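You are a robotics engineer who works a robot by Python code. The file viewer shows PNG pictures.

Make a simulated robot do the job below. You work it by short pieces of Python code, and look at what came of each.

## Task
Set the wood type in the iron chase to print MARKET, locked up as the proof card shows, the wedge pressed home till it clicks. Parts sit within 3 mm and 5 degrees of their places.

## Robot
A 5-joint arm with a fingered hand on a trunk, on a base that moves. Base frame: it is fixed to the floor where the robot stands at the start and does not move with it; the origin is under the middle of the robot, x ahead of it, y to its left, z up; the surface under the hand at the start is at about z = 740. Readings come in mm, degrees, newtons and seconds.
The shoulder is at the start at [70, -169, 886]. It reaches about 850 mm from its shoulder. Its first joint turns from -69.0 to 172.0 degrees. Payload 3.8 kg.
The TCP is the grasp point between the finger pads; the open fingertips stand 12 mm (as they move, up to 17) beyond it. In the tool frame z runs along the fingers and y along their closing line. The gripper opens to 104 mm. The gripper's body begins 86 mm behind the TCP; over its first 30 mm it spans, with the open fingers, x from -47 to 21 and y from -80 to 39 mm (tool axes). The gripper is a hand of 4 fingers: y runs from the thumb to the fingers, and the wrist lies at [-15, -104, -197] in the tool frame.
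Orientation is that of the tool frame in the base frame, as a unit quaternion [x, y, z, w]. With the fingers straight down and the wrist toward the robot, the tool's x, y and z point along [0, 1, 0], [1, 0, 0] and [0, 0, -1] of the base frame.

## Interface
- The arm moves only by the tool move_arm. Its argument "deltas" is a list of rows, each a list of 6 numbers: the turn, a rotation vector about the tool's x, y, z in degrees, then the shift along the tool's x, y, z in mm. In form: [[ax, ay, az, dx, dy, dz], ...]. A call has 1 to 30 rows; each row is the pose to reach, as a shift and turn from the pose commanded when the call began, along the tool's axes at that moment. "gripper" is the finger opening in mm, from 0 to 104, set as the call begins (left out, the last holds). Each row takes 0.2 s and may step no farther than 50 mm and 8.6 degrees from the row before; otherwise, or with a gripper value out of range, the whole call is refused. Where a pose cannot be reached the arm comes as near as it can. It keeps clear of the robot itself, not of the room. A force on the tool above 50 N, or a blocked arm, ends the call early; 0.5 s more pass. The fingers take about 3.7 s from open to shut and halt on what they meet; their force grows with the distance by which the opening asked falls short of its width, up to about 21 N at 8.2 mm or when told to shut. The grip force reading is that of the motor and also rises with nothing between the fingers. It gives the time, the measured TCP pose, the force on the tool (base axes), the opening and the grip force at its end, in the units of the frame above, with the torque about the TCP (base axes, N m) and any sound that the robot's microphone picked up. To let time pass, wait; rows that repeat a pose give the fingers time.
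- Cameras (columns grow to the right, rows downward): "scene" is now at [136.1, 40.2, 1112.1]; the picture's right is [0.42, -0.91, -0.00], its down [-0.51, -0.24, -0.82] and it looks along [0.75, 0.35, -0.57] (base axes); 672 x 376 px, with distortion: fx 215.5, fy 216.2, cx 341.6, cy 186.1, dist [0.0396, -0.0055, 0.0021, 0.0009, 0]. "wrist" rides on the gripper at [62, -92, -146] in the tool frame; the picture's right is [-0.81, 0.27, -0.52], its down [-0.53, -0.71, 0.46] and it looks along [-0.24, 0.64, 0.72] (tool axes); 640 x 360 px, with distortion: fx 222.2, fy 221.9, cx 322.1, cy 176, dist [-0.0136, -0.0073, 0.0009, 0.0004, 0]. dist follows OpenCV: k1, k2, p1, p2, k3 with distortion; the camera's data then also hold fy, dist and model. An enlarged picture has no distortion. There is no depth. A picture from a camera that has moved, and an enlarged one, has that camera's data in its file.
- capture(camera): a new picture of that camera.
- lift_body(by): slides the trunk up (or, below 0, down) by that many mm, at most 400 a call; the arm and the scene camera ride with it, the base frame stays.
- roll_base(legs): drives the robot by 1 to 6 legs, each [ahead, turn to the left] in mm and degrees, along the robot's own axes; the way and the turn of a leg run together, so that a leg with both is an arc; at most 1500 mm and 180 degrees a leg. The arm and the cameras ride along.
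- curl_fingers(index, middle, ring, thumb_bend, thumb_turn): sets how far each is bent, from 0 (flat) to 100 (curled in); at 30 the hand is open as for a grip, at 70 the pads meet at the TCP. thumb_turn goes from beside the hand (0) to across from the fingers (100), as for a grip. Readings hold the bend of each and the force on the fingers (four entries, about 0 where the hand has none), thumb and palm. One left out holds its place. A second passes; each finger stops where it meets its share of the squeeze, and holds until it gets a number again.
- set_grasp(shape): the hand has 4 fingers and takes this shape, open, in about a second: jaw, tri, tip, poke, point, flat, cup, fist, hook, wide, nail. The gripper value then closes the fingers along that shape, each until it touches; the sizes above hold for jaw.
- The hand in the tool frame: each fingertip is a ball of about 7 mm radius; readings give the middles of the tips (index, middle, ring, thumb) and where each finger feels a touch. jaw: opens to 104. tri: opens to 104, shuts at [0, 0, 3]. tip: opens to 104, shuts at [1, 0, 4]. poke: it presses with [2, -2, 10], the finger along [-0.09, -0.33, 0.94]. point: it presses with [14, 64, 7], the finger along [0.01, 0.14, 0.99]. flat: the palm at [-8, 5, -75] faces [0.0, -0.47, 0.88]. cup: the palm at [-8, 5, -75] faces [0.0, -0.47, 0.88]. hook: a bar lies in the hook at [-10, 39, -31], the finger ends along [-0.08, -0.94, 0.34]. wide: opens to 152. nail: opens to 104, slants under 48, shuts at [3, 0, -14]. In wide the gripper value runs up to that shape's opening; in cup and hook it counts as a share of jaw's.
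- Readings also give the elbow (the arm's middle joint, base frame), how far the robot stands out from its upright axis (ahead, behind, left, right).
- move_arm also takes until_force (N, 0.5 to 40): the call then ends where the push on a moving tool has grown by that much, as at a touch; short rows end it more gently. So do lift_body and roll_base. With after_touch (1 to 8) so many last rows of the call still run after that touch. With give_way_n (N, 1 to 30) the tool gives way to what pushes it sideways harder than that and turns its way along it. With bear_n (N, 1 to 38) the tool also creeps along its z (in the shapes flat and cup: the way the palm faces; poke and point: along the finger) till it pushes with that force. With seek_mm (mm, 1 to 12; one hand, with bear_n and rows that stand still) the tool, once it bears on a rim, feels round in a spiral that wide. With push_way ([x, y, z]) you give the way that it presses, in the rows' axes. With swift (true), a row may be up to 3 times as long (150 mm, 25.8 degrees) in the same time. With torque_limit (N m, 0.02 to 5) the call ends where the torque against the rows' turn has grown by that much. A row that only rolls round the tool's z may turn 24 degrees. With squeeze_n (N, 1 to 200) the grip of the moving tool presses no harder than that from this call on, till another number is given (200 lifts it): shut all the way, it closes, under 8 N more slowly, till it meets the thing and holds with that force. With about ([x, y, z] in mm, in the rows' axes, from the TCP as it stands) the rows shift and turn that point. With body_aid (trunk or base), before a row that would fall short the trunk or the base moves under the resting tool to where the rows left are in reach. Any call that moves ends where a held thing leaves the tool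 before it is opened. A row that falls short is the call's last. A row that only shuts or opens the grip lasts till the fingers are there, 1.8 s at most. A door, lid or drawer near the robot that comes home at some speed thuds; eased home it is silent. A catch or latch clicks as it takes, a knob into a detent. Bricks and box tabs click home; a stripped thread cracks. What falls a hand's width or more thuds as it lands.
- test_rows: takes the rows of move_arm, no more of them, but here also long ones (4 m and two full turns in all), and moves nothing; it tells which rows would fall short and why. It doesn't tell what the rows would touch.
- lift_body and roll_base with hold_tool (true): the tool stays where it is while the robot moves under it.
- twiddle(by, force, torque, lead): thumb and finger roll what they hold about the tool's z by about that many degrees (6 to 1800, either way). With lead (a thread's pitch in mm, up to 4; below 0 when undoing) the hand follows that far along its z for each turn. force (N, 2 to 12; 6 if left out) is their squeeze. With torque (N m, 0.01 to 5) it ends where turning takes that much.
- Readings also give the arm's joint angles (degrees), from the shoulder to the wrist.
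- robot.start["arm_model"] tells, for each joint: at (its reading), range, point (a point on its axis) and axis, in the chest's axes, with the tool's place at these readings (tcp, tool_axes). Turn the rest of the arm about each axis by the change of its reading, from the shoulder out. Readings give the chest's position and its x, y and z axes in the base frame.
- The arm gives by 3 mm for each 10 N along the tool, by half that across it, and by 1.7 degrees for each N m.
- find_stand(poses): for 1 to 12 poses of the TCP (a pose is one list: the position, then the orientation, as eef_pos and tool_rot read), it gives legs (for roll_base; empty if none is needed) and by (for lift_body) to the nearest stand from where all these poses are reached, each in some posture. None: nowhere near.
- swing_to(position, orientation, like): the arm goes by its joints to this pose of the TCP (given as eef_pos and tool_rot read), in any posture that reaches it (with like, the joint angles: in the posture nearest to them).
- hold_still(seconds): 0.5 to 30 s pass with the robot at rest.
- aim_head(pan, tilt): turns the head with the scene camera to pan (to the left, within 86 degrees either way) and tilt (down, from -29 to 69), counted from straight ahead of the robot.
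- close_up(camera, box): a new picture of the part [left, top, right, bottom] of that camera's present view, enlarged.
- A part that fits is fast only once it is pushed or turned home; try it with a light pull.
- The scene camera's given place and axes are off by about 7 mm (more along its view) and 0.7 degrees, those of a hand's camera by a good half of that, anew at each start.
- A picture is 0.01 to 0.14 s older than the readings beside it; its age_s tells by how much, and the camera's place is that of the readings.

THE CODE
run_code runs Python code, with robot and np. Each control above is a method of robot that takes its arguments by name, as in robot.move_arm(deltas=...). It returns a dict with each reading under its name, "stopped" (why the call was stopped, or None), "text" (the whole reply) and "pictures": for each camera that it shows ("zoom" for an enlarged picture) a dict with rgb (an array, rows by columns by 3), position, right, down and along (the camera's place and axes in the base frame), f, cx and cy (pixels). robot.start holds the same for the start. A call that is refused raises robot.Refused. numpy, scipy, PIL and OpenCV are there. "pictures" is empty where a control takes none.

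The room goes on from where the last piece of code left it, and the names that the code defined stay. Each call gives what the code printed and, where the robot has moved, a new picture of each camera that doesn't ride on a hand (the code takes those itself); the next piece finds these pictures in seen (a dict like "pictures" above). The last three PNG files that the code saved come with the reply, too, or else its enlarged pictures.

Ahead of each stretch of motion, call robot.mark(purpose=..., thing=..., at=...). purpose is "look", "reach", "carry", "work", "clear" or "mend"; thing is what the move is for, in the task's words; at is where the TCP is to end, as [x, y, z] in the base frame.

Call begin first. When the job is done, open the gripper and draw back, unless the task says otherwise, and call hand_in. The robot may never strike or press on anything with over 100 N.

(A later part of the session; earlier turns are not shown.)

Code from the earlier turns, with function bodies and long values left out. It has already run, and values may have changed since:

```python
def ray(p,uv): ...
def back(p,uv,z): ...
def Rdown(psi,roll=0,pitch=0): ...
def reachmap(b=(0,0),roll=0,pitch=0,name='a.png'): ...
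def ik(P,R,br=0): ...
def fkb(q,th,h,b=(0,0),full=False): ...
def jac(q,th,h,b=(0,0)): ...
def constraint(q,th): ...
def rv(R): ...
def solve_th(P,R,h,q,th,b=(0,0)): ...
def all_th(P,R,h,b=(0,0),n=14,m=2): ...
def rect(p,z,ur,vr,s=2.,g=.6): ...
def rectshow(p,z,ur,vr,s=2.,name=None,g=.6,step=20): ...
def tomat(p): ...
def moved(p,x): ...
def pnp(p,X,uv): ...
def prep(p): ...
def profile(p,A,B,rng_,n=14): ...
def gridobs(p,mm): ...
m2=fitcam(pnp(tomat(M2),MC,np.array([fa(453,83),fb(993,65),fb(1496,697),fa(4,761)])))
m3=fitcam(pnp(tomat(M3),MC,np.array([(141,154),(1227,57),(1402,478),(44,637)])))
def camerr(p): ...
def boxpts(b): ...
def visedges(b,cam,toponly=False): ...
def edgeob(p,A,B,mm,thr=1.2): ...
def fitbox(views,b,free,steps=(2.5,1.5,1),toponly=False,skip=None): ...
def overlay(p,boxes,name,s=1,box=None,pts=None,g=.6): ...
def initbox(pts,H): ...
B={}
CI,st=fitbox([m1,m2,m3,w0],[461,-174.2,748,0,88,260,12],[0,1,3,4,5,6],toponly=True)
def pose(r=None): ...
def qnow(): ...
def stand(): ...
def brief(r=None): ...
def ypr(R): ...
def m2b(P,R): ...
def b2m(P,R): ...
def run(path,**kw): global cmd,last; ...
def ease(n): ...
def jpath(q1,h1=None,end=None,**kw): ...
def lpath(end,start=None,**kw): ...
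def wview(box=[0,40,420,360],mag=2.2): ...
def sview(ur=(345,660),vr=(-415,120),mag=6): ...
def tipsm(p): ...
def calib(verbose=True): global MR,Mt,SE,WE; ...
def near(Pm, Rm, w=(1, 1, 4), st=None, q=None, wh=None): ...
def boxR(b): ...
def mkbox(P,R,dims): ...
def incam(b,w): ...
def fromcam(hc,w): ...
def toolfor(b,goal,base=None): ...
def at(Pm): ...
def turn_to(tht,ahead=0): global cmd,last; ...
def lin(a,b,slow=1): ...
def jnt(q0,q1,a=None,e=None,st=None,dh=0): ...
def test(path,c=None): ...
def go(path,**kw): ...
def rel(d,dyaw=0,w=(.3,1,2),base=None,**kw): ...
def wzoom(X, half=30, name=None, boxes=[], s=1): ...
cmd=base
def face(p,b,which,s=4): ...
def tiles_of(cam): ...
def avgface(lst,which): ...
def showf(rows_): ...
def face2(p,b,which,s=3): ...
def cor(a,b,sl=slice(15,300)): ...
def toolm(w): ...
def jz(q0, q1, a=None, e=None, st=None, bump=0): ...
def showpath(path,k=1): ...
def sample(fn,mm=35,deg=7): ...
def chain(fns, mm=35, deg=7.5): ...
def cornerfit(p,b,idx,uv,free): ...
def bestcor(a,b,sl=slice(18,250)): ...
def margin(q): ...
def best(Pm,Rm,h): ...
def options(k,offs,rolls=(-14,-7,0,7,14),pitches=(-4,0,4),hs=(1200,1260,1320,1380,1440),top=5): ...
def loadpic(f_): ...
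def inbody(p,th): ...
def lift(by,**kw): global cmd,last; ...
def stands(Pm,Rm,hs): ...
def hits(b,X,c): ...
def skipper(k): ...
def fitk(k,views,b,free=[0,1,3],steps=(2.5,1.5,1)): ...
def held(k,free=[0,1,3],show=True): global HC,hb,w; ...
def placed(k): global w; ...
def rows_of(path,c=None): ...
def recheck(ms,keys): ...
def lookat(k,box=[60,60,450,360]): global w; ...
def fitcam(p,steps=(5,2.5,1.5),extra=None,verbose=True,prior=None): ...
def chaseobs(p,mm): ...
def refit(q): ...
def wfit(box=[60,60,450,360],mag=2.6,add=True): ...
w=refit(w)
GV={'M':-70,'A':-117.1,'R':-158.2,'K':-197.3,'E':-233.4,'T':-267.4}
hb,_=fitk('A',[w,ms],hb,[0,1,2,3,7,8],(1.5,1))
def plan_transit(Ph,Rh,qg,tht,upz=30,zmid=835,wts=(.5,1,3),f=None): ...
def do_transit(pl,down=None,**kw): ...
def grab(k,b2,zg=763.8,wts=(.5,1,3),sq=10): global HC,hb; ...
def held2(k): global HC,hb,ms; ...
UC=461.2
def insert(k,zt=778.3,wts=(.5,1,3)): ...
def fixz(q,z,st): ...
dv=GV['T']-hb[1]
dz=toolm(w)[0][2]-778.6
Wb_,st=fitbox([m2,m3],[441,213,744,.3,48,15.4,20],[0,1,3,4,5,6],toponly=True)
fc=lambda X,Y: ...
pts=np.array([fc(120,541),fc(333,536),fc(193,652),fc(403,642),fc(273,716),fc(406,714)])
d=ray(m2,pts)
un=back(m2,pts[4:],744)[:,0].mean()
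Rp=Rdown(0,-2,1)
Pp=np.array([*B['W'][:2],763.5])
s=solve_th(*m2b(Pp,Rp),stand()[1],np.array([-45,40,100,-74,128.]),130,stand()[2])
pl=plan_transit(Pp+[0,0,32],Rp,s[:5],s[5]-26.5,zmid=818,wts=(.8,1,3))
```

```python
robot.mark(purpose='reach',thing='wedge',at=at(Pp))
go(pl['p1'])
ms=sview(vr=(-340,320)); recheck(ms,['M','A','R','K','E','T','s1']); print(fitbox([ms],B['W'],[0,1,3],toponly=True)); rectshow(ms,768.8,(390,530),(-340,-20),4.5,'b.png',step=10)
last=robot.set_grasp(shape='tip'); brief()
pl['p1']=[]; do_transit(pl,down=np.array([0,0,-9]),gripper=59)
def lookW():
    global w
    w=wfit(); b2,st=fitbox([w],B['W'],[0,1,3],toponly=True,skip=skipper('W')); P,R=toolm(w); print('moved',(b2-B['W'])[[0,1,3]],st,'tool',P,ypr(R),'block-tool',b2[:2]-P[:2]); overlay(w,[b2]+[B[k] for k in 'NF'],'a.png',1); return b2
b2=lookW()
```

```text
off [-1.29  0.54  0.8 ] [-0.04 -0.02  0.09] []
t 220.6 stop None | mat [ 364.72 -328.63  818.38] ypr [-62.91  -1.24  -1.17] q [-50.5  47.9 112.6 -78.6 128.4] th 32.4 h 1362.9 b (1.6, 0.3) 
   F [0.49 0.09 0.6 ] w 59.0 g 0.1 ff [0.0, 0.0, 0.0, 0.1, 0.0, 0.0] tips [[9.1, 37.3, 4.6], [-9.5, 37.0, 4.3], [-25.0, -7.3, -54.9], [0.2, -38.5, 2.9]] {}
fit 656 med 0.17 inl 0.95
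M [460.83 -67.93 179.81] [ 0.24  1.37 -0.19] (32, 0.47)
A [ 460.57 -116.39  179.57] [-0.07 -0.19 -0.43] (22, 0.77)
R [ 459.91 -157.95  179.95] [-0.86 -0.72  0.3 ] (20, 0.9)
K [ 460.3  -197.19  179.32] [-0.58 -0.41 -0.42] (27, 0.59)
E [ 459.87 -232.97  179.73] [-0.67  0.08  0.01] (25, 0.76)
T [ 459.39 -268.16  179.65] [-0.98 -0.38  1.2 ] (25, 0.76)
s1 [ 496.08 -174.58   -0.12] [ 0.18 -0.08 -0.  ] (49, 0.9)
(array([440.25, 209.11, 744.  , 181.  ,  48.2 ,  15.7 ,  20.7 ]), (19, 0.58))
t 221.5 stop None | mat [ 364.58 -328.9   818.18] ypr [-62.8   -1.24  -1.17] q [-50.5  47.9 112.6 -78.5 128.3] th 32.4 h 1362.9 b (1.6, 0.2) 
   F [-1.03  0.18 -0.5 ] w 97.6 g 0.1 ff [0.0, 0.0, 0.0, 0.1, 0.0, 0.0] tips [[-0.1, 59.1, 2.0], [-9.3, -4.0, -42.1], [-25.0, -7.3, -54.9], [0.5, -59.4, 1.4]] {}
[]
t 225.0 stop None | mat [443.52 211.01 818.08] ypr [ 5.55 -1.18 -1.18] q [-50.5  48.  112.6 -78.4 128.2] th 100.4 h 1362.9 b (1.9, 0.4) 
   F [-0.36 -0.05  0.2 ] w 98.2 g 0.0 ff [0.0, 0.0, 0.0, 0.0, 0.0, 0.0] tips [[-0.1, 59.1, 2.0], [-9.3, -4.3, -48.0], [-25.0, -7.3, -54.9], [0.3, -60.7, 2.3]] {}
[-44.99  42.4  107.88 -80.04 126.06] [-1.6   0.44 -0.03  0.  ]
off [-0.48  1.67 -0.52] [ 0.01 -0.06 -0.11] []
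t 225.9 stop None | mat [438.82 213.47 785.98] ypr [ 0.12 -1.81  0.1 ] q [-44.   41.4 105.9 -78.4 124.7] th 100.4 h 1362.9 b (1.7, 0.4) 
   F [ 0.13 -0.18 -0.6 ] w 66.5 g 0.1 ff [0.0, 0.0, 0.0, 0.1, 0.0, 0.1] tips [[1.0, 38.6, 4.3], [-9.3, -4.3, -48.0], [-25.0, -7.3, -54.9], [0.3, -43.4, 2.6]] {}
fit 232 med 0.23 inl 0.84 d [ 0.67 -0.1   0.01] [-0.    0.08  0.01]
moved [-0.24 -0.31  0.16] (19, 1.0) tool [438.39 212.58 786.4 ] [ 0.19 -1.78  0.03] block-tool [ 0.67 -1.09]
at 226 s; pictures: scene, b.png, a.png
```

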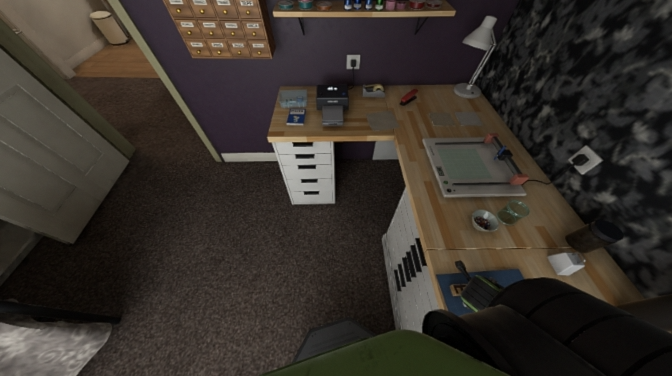

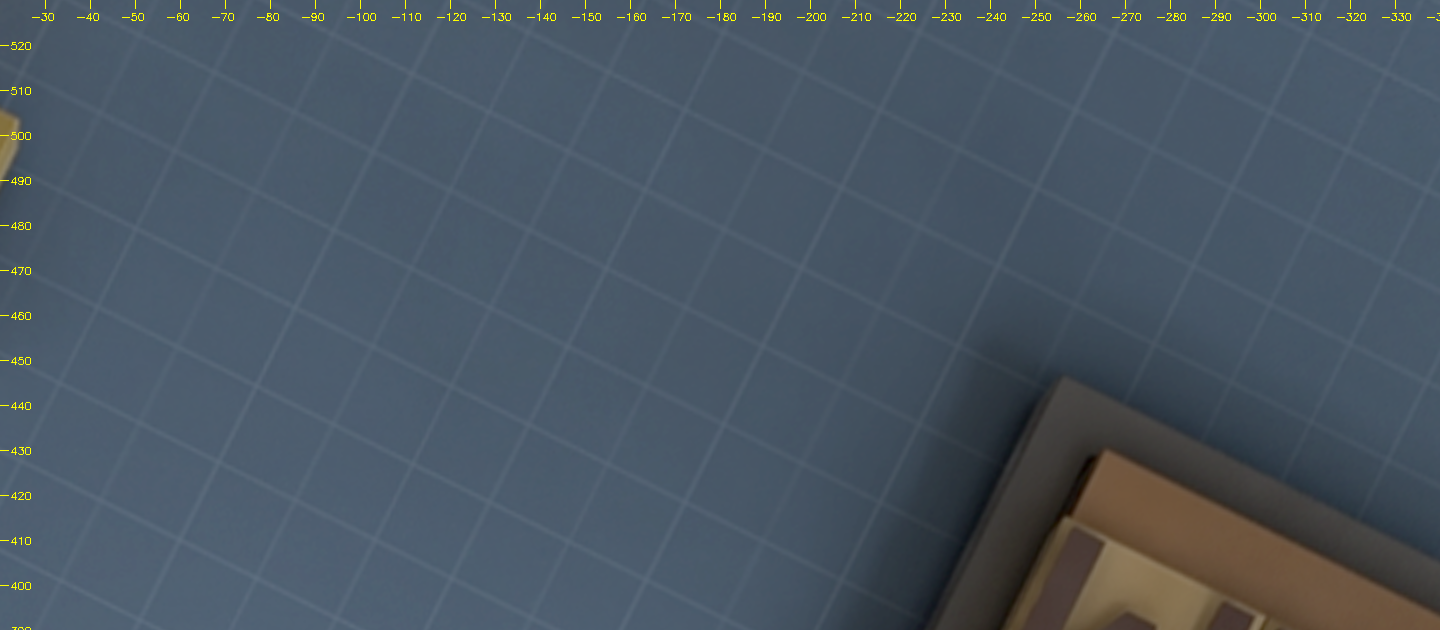

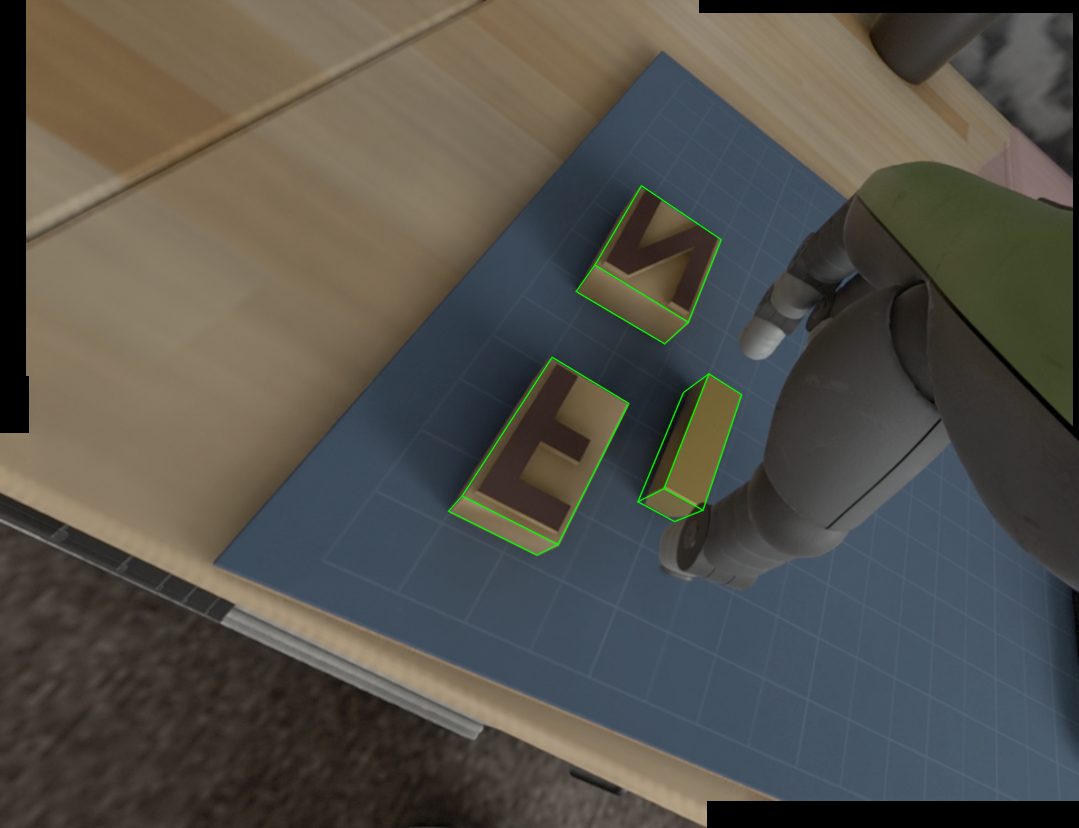

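```python
P,R=toolm(w); d=np.r_[b2[:2]+[1.5,-.6]-P[:2],0]; dz=763.6-P[2]
go([rel(d*f_+[0,0,dz*g_],0,w=(1,.8,3)) for f_,g_ in((.6,.15),(1,.4),(1,.65),(1,.87),(1,1))],until_force=4)
b2=lookW()
if not last['stopped'] and abs(b2[1]-.5-toolm(w)[0][1])<1.5:
    go([cmd],gripper=0,squeeze_n=8)
    hb=lookW(); HC=incam(hb,w)
    Pm,Rm=toolfor(hb,[UC,-295.2,758,180],base=m2b(*toolm(w))); print(Pm,ypr(Rm))
    s=solve_th(*m2b(Pm,Rm),stand()[1],np.array([-42,50,92,-25,72.]),57,stand()[2]); print(s)
    pl=plan_transit(Pm+[0,-2,30],Rm,s[:5],s[5]-26.5,zmid=820)
```

```text
off [-0.41  0.01  1.27] [ 0.05  0.18 -0.11] []
t 227.5 stop None | mat [441.06 210.12 764.98] ypr [ 0.09 -2.4   1.48] q [-41.5  39.  100.5 -74.6 121.8] th 100.4 h 1362.9 b (1.6, 0.5) 
   F [-0.63 -0.58  0.  ] w 59.9 g 0.0 ff [0.0, 0.1, 0.0, 0.1, 0.1, 0.1] tips [[0.7, 35.8, 4.2], [-8.4, -3.3, -47.4], [-25.0, -7.3, -54.9], [-0.3, -38.9, 3.2]] {}
fit 202 med 0.24 inl 0.82 d [ 0.09 -0.11  0.16] [-0.04  0.01 -0.05]
moved [-0.18 -0.28  0.15] (19, 1.0) tool [440.54 211.12 763.5 ] [ 0.13 -2.45  1.46] block-tool [-1.42  0.4 ]
off [-0.14  0.1   1.47] [-0.01  0.08 -0.1 ] ['mean force: [-0.08, 0.22, 0.13]', 'touch: [[-0.3, 22.6, 4.5], -, -, [-0.5, -24.3, 3.4]]']
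t 229.0 stop None | mat [441.33 210.21 765.18] ypr [ 0.09 -2.5   1.42] q [-41.5  39.  100.5 -74.7 121.9] th 100.4 h 1363.0 b (1.6, 0.6) 
   F [ 0.22 -0.67  0.  ] w 41.3 g 7.7 ff [7.9, 0.1, 0.1, 0.0, 7.7, 0.0] tips [[-0.9, 26.6, 3.6], [-9.0, -3.7, -52.0], [-25.0, -6.8, -60.4], [0.5, -31.2, 3.0]] {'mean force': [-0.08, 0.22, 0.13], 'touch': [[-0.3, 22.6, 4.5], None, None, [-0.5, -24.3, 3.4]]}
fit 205 med 0.24 inl 0.8 d [ 0.04 -0.1   0.14] [-0.04  0.01 -0.05]
moved [-0.43 -0.29 -0.12] (17, 0.94) tool [440.81 211.12 763.75] [ 0.12 -2.44  1.42] block-tool [-1.94  0.39]
[ 463.14 -295.59  777.75] [ 0.04 -2.44  1.42]
[-42.62  50.52  92.89 -28.46  72.93  58.04]
up [-45.09  42.41 107.33 -79.47 125.99] [-2.05  0.88 -0.06  0.  ] hover [-48.76  58.91  99.03 -31.32  82.62] [ 1.22 -0.02 -0.    0.  ]
f 0.1 mid [436.91 225.3  826.  ] [ 369.02 -324.71  826.  ]
4 every row is in reach
[[441.5 210.1 781.9   0.   -2.    0.2]
 [440.7 223.5 819.6   7.4  -1.6  -1.1]]
[[ 379.8 -323.8  822.   -57.2   -1.9   -0.6]
 [ 404.8 -313.8  828.4  -42.    -2.5    1.1]
 [ 428.3 -305.   827.6  -26.7   -2.8    2.8]
 [ 450.2 -300.1  818.3  -11.4   -2.6    3.5]
 [ 463.1 -297.6  807.7    0.    -2.5    2.6]]
at 229 s; pictures: scene, a.png
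```

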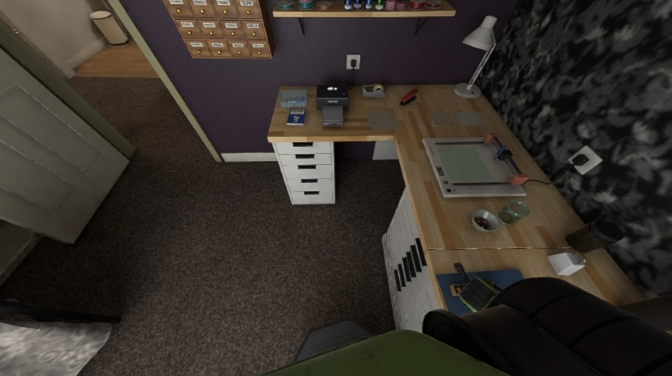

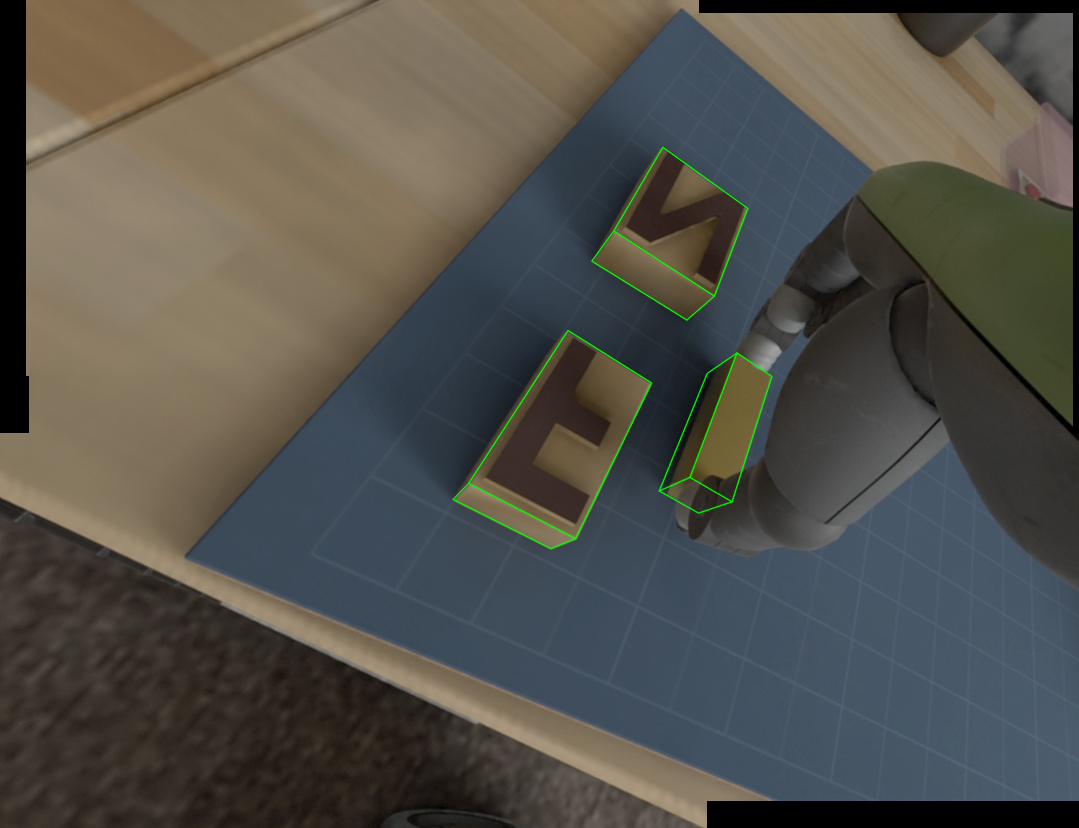

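```python
robot.mark(purpose='carry',thing='wedge',at=at(Pm))
do_transit(pl,down=np.array([0,1.5,-15]))
def heldW():
    global w,hb,HC
    w=wfit(); pr=fromcam(HC,w); hb,st=fitbox([w],pr,[0,1,3],toponly=True,skip=skipper('W')); print('pred',pr,'\nheld',hb,st,'tool',toolm(w)[0]); HC=incam(hb,w)
    print(boxpts(hb)[4:]); wzoom(hb[:3]+[0,5,8],50,'a.png',[hb,B['T'],B['s1'],B['s2'],CI],s=2)
heldW()
ms=sview(ur=(400,530),vr=(-370,-100)); print(fitbox([w,ms],hb,[0,1,2,3],toponly=True,skip=skipper('W'))); overlay(ms,[hb,B['T']],'b.png',1.8);
```

```text
off [-0.73  0.95  1.6 ] [-0.24  0.04 -0.06] ['touch: [[-0.3, 21.9, 4.2], -, -, [0.2, -26.1, 3.4]]']
t 230.3 stop None | mat [439.94 224.43 821.18] ypr [ 7.49 -1.61 -1.37] q [-48.8  47.9 112.9 -79.3 125.2] th 100.4 h 1363.8 b (-0.9, 0.5) 
   F [-0.    0.22 -1.4 ] w 41.2 g 7.9 ff [7.7, 0.0, 0.1, 0.0, 7.8, 0.0] tips [[-0.9, 26.6, 3.6], [-8.2, -1.5, -58.8], [-25.5, -4.5, -66.1], [0.5, -31.2, 3.0]] {'touch': [[-0.3, 21.9, 4.2], None, None, [0.2, -26.1, 3.4]]}
['touch: [[0.5, 22.0, 5.0], -, -, [0.3, -25.7, 2.9]]']
t 233.7 stop None | mat [ 372.45 -326.57  820.08] ypr [-61.48  -1.56  -1.26] q [-48.7  47.9 112.8 -79.2 125.3] th 31.6 h 1362.7 b (0.3, 0.3) 
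   F [-0.18 -0.13 -1.9 ] w 40.2 g 8.0 ff [7.6, 0.0, 0.0, 0.0, 7.7, 0.0] tips [[-0.9, 26.6, 3.6], [-8.2, -1.5, -58.8], [-25.5, -4.5, -66.1], [0.5, -31.2, 3.0]] {'touch': [[0.5, 22.0, 5.0], None, None, [0.3, -25.7, 2.9]]}
[-48.78  59.07  98.89 -31.2   82.83] [ 1.18 -0.02 -0.    0.  ]
off [-0.77  0.29 -0.37] [ 0.13 -0.01 -0.13] ['touch: [[-0.1, 21.7, 4.1], -, -, [0.7, -25.8, 3.3]]']
t 236.2 stop None | mat [ 462.37 -295.8   792.38] ypr [ 0.16 -2.44  2.  ] q [-45.6  54.4  96.  -29.9  77.5] th 31.7 h 1362.8 b (0.4, 0.2) 
   F [ 0.76 -0.49 -1.2 ] w 40.4 g 7.9 ff [7.5, 0.0, 0.0, 0.0, 7.5, 0.1] tips [[-0.9, 26.6, 3.6], [-8.2, -1.5, -58.8], [-25.5, -4.5, -66.1], [0.5, -31.2, 3.0]] {'touch': [[-0.1, 21.7, 4.1], None, None, [0.7, -25.8, 3.3]]}
fit 228 med 0.33 inl 0.85 d [0.71 0.4  0.65] [ 0.04  0.05 -0.11]
pred [ 460.47 -295.25  772.58 -179.95   48.2    15.7    20.7     0.05   -0.46] 
held [ 459.08 -295.4   772.58 -179.57   48.2    15.7    20.7     0.05   -0.46] (17, 0.94) tool [ 462.58 -295.62  792.33]
[[ 435.21 -303.41  793.48]
 [ 435.09 -287.71  793.47]
 [ 483.28 -287.35  793.08]
 [ 483.4  -303.05  793.09]]
fit 123 med 0.12 inl 0.99
(array([ 459.22, -295.31,  772.58, -179.63,   48.2 ,   15.7 ,   20.7 ,    0.05,   -0.46]), (33, 0.82))
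at 236 s; pictures: scene, a.png, b.png
```

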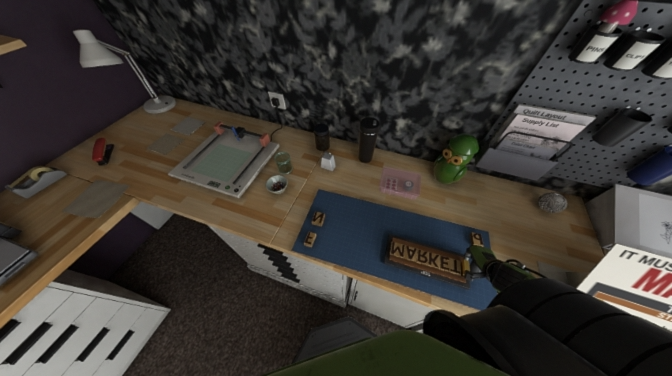

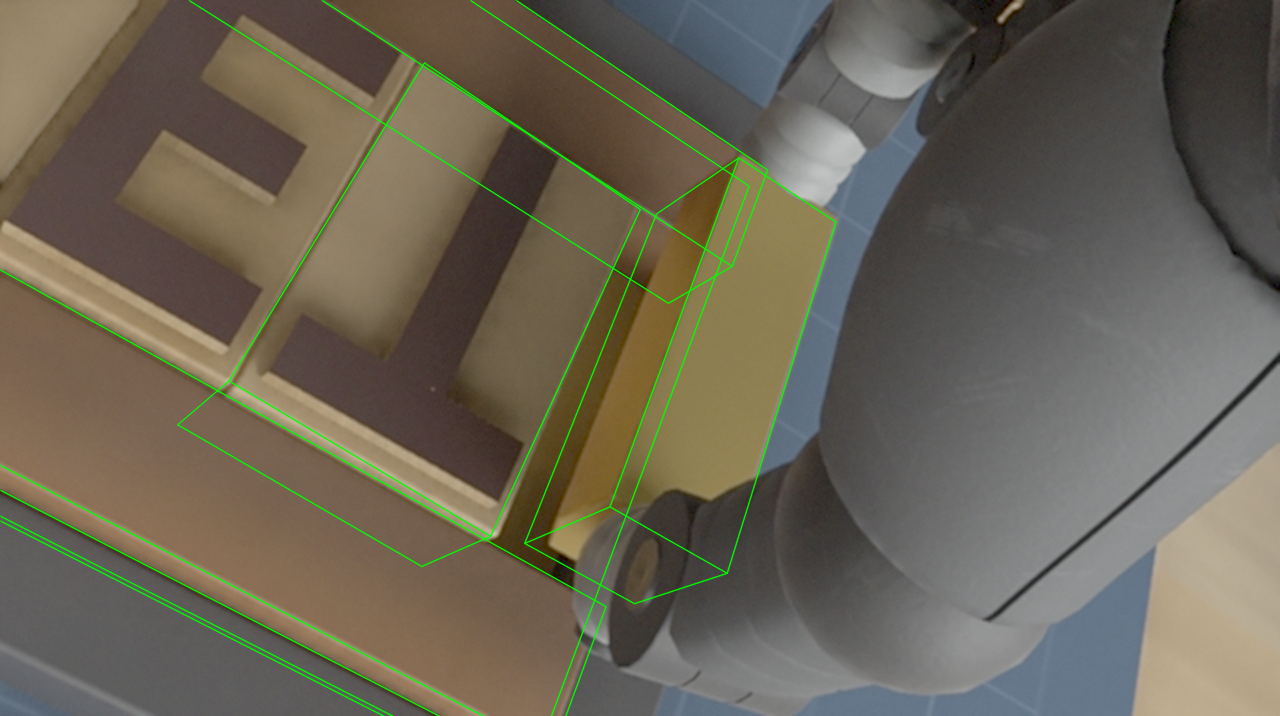

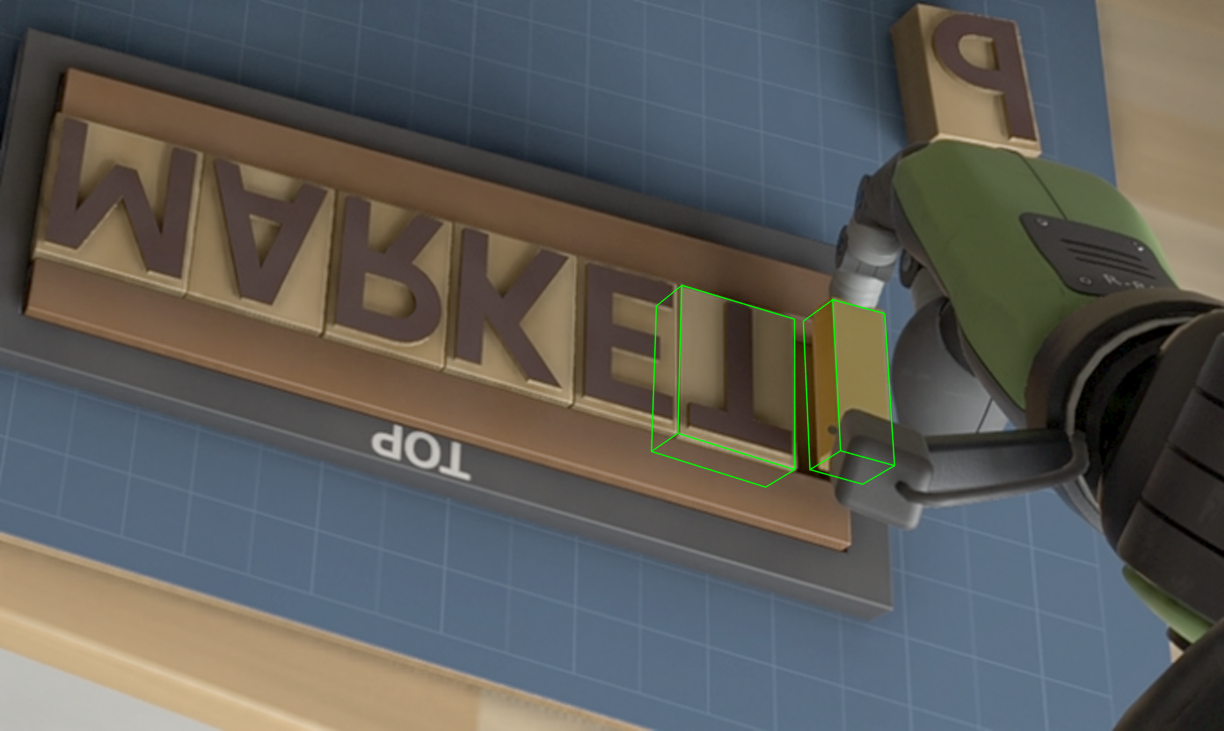

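```python
dz=toolm(w)[0][2]-778.3
go([rel([2.1,.2,-dz*z],-.35,w=(.5,1,3)) for z in(.08,.3,.55,.75,.9,1)],until_force=2.5)
heldW(); print(last['text'])
```

```text
off [-1.26  0.18  0.06] [ 0.11  0.11 -0.15] ['touch: [[-0.1, 21.6, 4.2], -, -, [-0.3, -26.2, 2.0]]']
t 237.8 stop None | mat [ 463.98 -295.71  778.78] ypr [-0.17 -2.34  1.38] q [-42.6  50.9  92.9 -28.6  73.5] th 31.7 h 1362.7 b (0.4, 0.2) 
   F [ 0.94 -0.36 -1.2 ] w 40.4 g 8.0 ff [7.5, 0.1, 0.0, 0.1, 7.5, 0.1] tips [[-0.9, 26.6, 3.6], [-8.2, -1.5, -58.8], [-25.5, -4.5, -66.1], [0.5, -31.2, 3.0]] {'touch': [[-0.1, 21.6, 4.2], None, None, [-0.3, -26.2, 2.0]]}
fit 213 med 0.34 inl 0.81 d [0.71 0.57 0.11] [0.02 0.04 0.01]
pred [ 461.92 -295.46  759.   -179.83   48.2    15.7    20.7     0.08    0.16] 
held [ 461.88 -295.41  759.   -179.95   48.2    15.7    20.7     0.08    0.16] (17, 0.94) tool [ 465.2  -295.68  778.79]
[[ 437.72 -303.25  779.64]
 [ 437.71 -287.55  779.62]
 [ 485.91 -287.51  779.76]
 [ 485.92 -303.21  779.78]]
time: 237.8
eef_pos: [543.3, -57.5, 785.2]
tool_rot: [0.527, 0.849, -0.021, 0.011]
ft_force: [1.0, 0.1, -1.2]
moment: [0.03, 0.0, -0.01]
width: 40.4
grip_force: 8.0
shape: tip
bend: [54.0, 100.0, 100.0, 53.0, 100.0]
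finger forces: [7.5, 0.1, 0.0, 0.1, 7.5, 0.1]
fingertips: [[-0.9, 26.6, 3.6], [-8.2, -1.5, -58.8], [-25.5, -4.5, -66.1], [0.5, -31.2, 3.0]]
touch: [[-0.1, 21.6, 4.2], -, -, [-0.3, -26.2, 2.0]]
joint angles: [-42.6, 50.9, 0.0, 92.9, 0.0, -28.6, 73.5]
elbow: [339.1, -272.7, 1184.4]
joints allow a turn about the tool's z of: [0.0, 0.0]
trunk travel left (down, up): [-815.0, 125.0]
robot x, y, heading: [0.8, 4.1, 58.2]
stands out: [288.0, 272.0, 309.0, 546.0]
chest position: [0.4, 0.2, 1362.7]
chest axes: [[0.5274, 0.8496, -0.0001], [-0.8496, 0.5274, 0.0004], [0.0004, -0.0002, 1.0]]
head pan, tilt: [-14.9, 54.0]
at 238 s; pictures: scene, a.png
```

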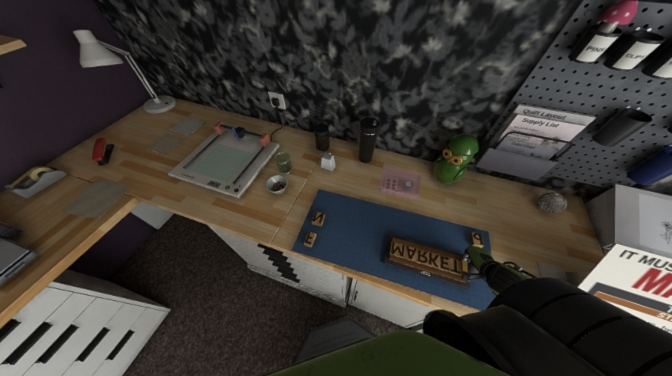

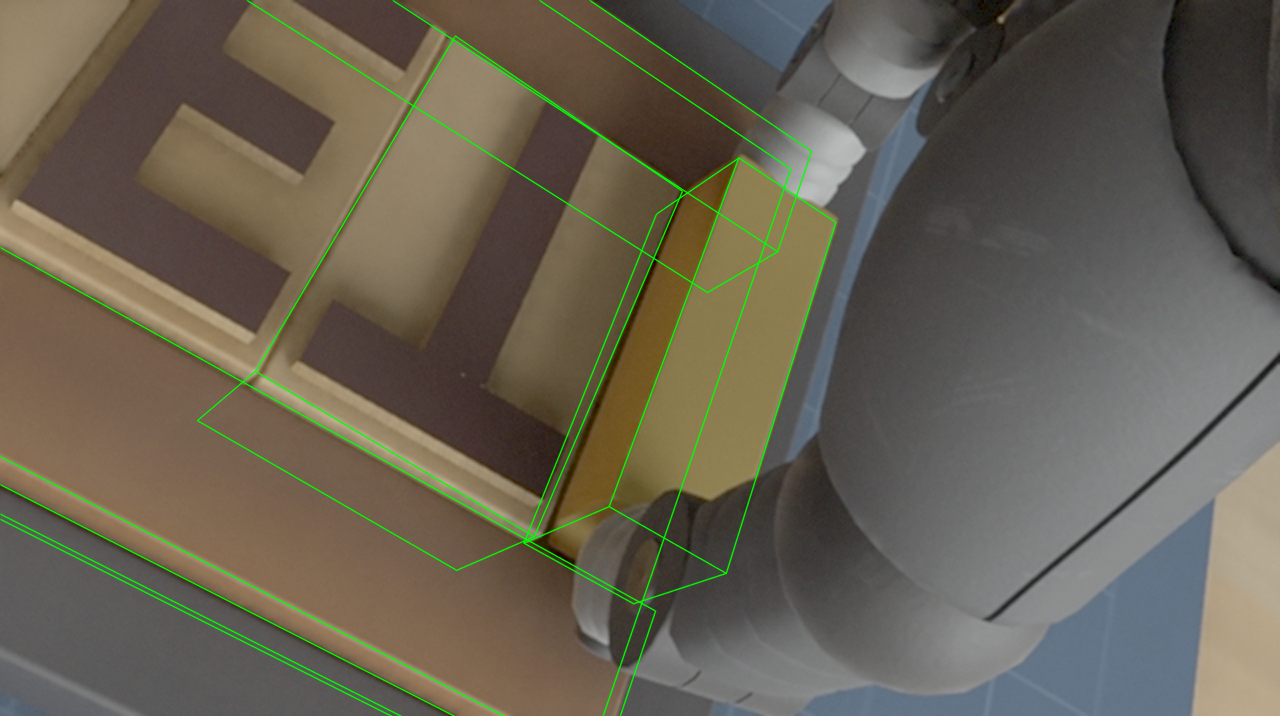

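```python
go([rel([-.4,.1,-1.3],0,w=(.5,1,3))],until_force=3)
robot.mark(purpose='clear',thing='wedge',at=at([463,-295,800]))
go([cmd],gripper=58); print(last['text'])
w=wfit(); ms=sview(ur=(400,530),vr=(-370,-100))
def fitW(views):
    res=[fitbox(views,[461.4,-295.3,z_,180,48.2,15.7,20.7],[0,1,2,3],toponly=True,skip=skipper('W')) for z_ in(748,750,752,754,756)]
    for r in res: print(r)
    return max(res,key=lambda x:x[1][0]*x[1][1])[0]
B['W']=fitW([w,ms]); wzoom(B['W'][:3]+[0,5,12],45,'a.png',[],s=2); overlay(ms,[B['W']],'b.png',1.8);
```

```text
off [ 1.56  0.66 -0.04] [-0.02 -0.08 -0.14] ['touch: [[0.0, 22.8, 5.9], -, -, [-0.1, -26.2, 3.0]]', "stopped in row 1: the force on the tool changed by as much as was asked; the commanded pose now lies on the row's line, as far along as the tool got"]
t 238.9 stop stopped in row 1: the force on the tool changed by as much as was asked; the commanded pose now lies on the row's line, as far along as the tool got | mat [ 466.4  -295.13  777.38] ypr [-0.17 -2.54  1.26] q [-42.2  50.5  92.5 -28.5  73. ] th 31.7 h 1362.8 b (0.0, 0.0) 
   F [ 0.36 -0.4   1.1 ] w 40.3 g 7.7 ff [10.0, 0.1, 0.0, 0.0, 7.7, 0.0] tips [[-1.2, 25.9, 4.6], [-8.2, -1.5, -58.8], [-25.5, -4.5, -66.1], [-0.4, -32.9, 3.5]] {'touch': [[0.0, 22.8, 5.9], None, None, [-0.1, -26.2, 3.0]], 'stopped in row 1': "the force on the tool changed by as much as was asked; the commanded pose now lies on the row's line, as far along as the tool got"}
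off [-1.56 -2.01 -0.1 ] [0.16 0.04 0.09] ['mean force: [-0.51, -0.06, 0.75]', 'touch: [[3.1, 40.1, 12.2], -, -, -]']
t 240.3 stop None | mat [ 464.83 -297.14  777.28] ypr [-0.26 -2.5   1.42] q [-42.3  50.5  92.5 -28.5  73.1] th 31.7 h 1362.7 b (0.1, 0.2) 
   F [-0.49 -0.09  0.3 ] w 61.6 g 0.0 ff [0.4, 0.1, 0.0, 0.0, 0.0, 0.0] tips [[0.5, 36.7, 3.4], [-9.5, -3.7, -47.9], [-24.2, -7.0, -55.0], [0.8, -36.6, 3.5]] {'mean force': [-0.51, -0.06, 0.75], 'touch': [[3.1, 40.1, 12.2], None, None, None]}
time: 240.3
eef_pos: [544.7, -58.4, 783.7]
tool_rot: [0.528, 0.849, -0.022, 0.012]
ft_force: [-0.4, -0.3, 0.3]
mean force: [-0.51, -0.06, 0.75]
moment: [0.03, 0.0, 0.0]
width: 61.6
grip_force: 0.0
shape: tip
bend: [46.0, 93.0, 96.0, 45.0, 100.0]
finger forces: [0.4, 0.1, 0.0, 0.0, 0.0, 0.0]
fingertips: [[0.5, 36.7, 3.4], [-9.5, -3.7, -47.9], [-24.2, -7.0, -55.0], [0.8, -36.6, 3.5]]
touch: [[3.1, 40.1, 12.2], -, -, -]
joint angles: [-42.3, 50.5, 0.0, 92.5, 0.0, -28.5, 73.1]
elbow: [340.5, -273.5, 1183.5]
joints allow a turn about the tool's z of: [0.0, 0.0]
trunk travel left (down, up): [-816.0, 124.0]
robot x, y, heading: [0.8, 4.1, 58.2]
stands out: [292.0, 272.0, 309.0, 546.0]
chest position: [0.1, 0.2, 1362.7]
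chest axes: [[0.5274, 0.8496, 0.0], [-0.8496, 0.5274, 0.0003], [0.0002, -0.0002, 1.0]]
head pan, tilt: [-14.9, 54.0]
fit 214 med 0.36 inl 0.79 d [-0.4   0.01 -0.65] [0.04 0.12 0.06]
fit 120 med 0.12 inl 0.99
(array([ 461.18, -294.73,  749.24,  179.23,   48.2 ,   15.7 ,   20.7 ]), (36, 0.92))
(array([ 461.18, -294.73,  749.24,  179.23,   48.2 ,   15.7 ,   20.7 ]), (36, 0.92))
(array([ 461.18, -294.73,  749.24,  179.23,   48.2 ,   15.7 ,   20.7 ]), (36, 0.92))
(array([ 461.19, -294.73,  749.24,  179.23,   48.2 ,   15.7 ,   20.7 ]), (36, 0.92))
(array([ 461.18, -294.73,  749.24,  179.23,   48.2 ,   15.7 ,   20.7 ]), (36, 0.92))
at 240 s; pictures: scene, a.png, b.png
```

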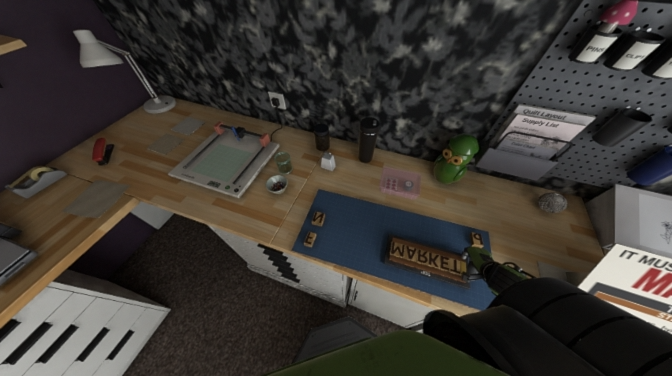

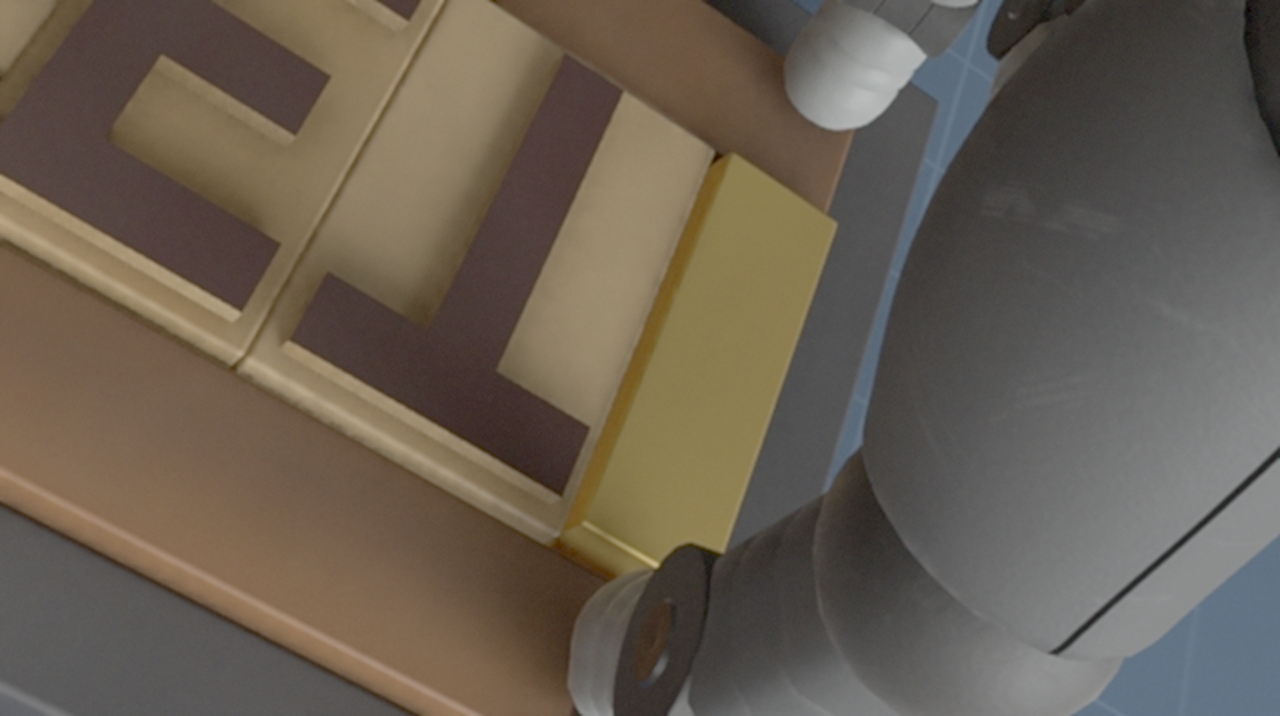

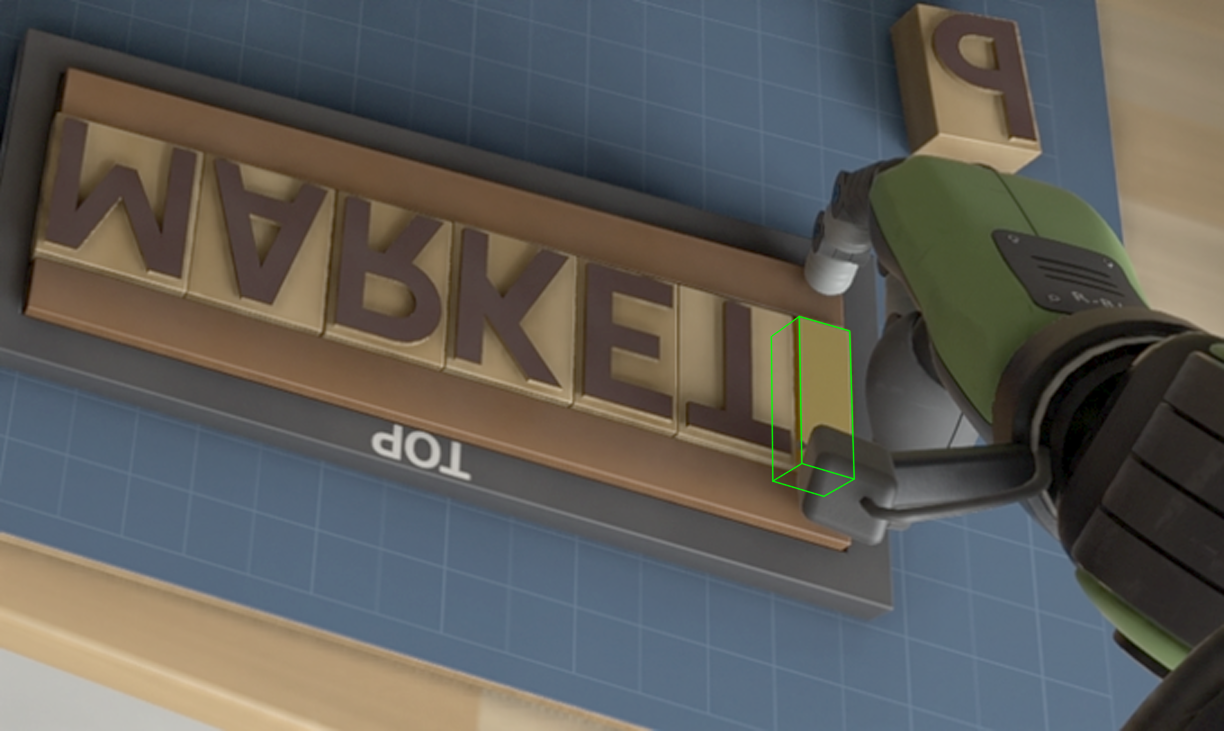

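```python
print(last['text'])
print(B['W'])
w=wfit(); print(toolm(w))
wzoom([461,-295,770],45,'a.png',[B['W']],s=2)
```

```text
time: 240.3
eef_pos: [544.7, -58.4, 783.7]
tool_rot: [0.528, 0.849, -0.022, 0.012]
ft_force: [-0.4, -0.3, 0.3]
mean force: [-0.51, -0.06, 0.75]
moment: [0.03, 0.0, 0.0]
width: 61.6
grip_force: 0.0
shape: tip
bend: [46.0, 93.0, 96.0, 45.0, 100.0]
finger forces: [0.4, 0.1, 0.0, 0.0, 0.0, 0.0]
fingertips: [[0.5, 36.7, 3.4], [-9.5, -3.7, -47.9], [-24.2, -7.0, -55.0], [0.8, -36.6, 3.5]]
touch: [[3.1, 40.1, 12.2], -, -, -]
joint angles: [-42.3, 50.5, 0.0, 92.5, 0.0, -28.5, 73.1]
elbow: [340.5, -273.5, 1183.5]
joints allow a turn about the tool's z of: [0.0, 0.0]
trunk travel left (down, up): [-816.0, 124.0]
robot x, y, heading: [0.8, 4.1, 58.2]
stands out: [292.0, 272.0, 309.0, 546.0]
chest position: [0.1, 0.2, 1362.7]
chest axes: [[0.5274, 0.8496, 0.0], [-0.8496, 0.5274, 0.0003], [0.0002, -0.0002, 1.0]]
head pan, tilt: [-14.9, 54.0]
[ 461.18 -294.73  749.24  179.23   48.2    15.7    20.7 ]
fit 216 med 0.36 inl 0.79 d [-0.43 -0.01 -0.65] [0.04 0.12 0.06]
(array([ 464.32, -295.78,  777.39]), array([[ 0.  ,  1.  , -0.02],
       [ 1.  , -0.  , -0.04],
       [-0.04, -0.02, -1.  ]]))
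at 240 s; pictures: a.png
```

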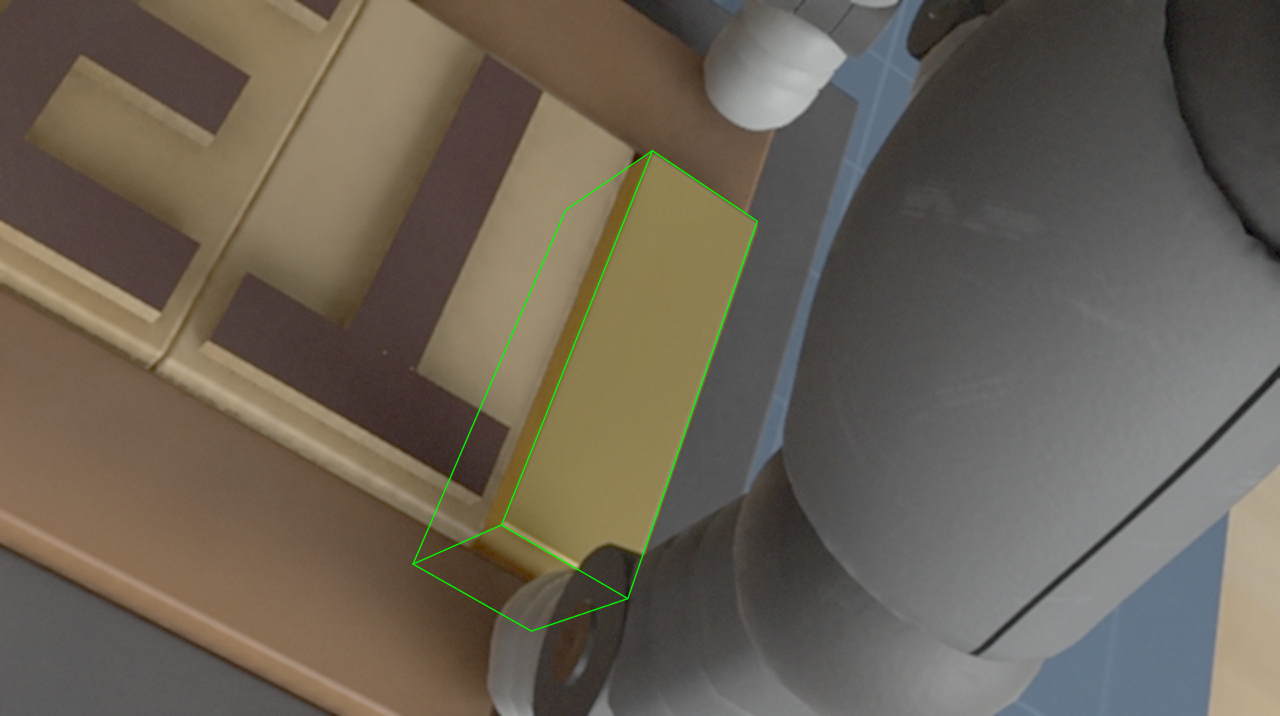

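```python
Pm,Rm=b2m(*cmd); print(Pm)
tgt=np.array([462.2,-297.2,797.])
robot.mark(purpose='reach',thing='wedge',at=at(tgt))
p1=rel([-0.5,0,8],w=(.5,1,3)); p2=rel(tgt-Pm,w=(.5,1,3))
go([p1,p2])
last=robot.set_grasp(shape='poke'); brief()
w=wfit(); print(toolm(w))
z=wzoom([461,-295,775],60,'a.png',[B['W']],s=2)
```

```text
[ 466.4  -295.13  777.38]
off [-2.46 -0.75  1.18] [ 0.36 -0.12 -0.02] []
t 241.6 stop None | mat [ 459.73 -297.95  798.18] ypr [-0.14 -2.65  2.54] q [-47.1  56.1  97.3 -31.   79.6] th 31.7 h 1362.8 b (0.2, 0.2) 
   F [ 0.58 -0.18 -0.1 ] w 60.3 g 0.1 ff [0.0, 0.0, 0.1, 0.0, 0.1, 0.0] tips [[0.1, 35.9, 4.1], [-9.3, -3.5, -46.7], [-24.2, -7.0, -55.0], [-1.7, -36.9, 3.2]] {}
t 243.2 stop None | mat [ 460.14 -298.04  798.18] ypr [-0.24 -2.69  2.38] q [-47.   56.1  97.3 -30.9  79.6] th 31.7 h 1362.7 b (0.1, 0.1) 
   F [-0.27 -0.31  0.2 ] w 0.1 g 0.0 ff [0.0, 0.0, 0.0, 0.0, 0.0, 0.0] tips [[1.9, 3.7, 4.3], [-9.2, -4.0, -43.3], [-25.3, -7.6, -50.3], [13.4, 0.8, -36.7]] {}
fit 240 med 0.33 inl 0.86 d [-0.55  0.71  0.32] [ 0.11  0.09 -0.07]
(array([ 460.32, -298.32,  797.69]), array([[ 0.  ,  1.  , -0.04],
       [ 1.  , -0.01, -0.05],
       [-0.05, -0.04, -1.  ]]))
at 243 s; pictures: scene, a.png
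```

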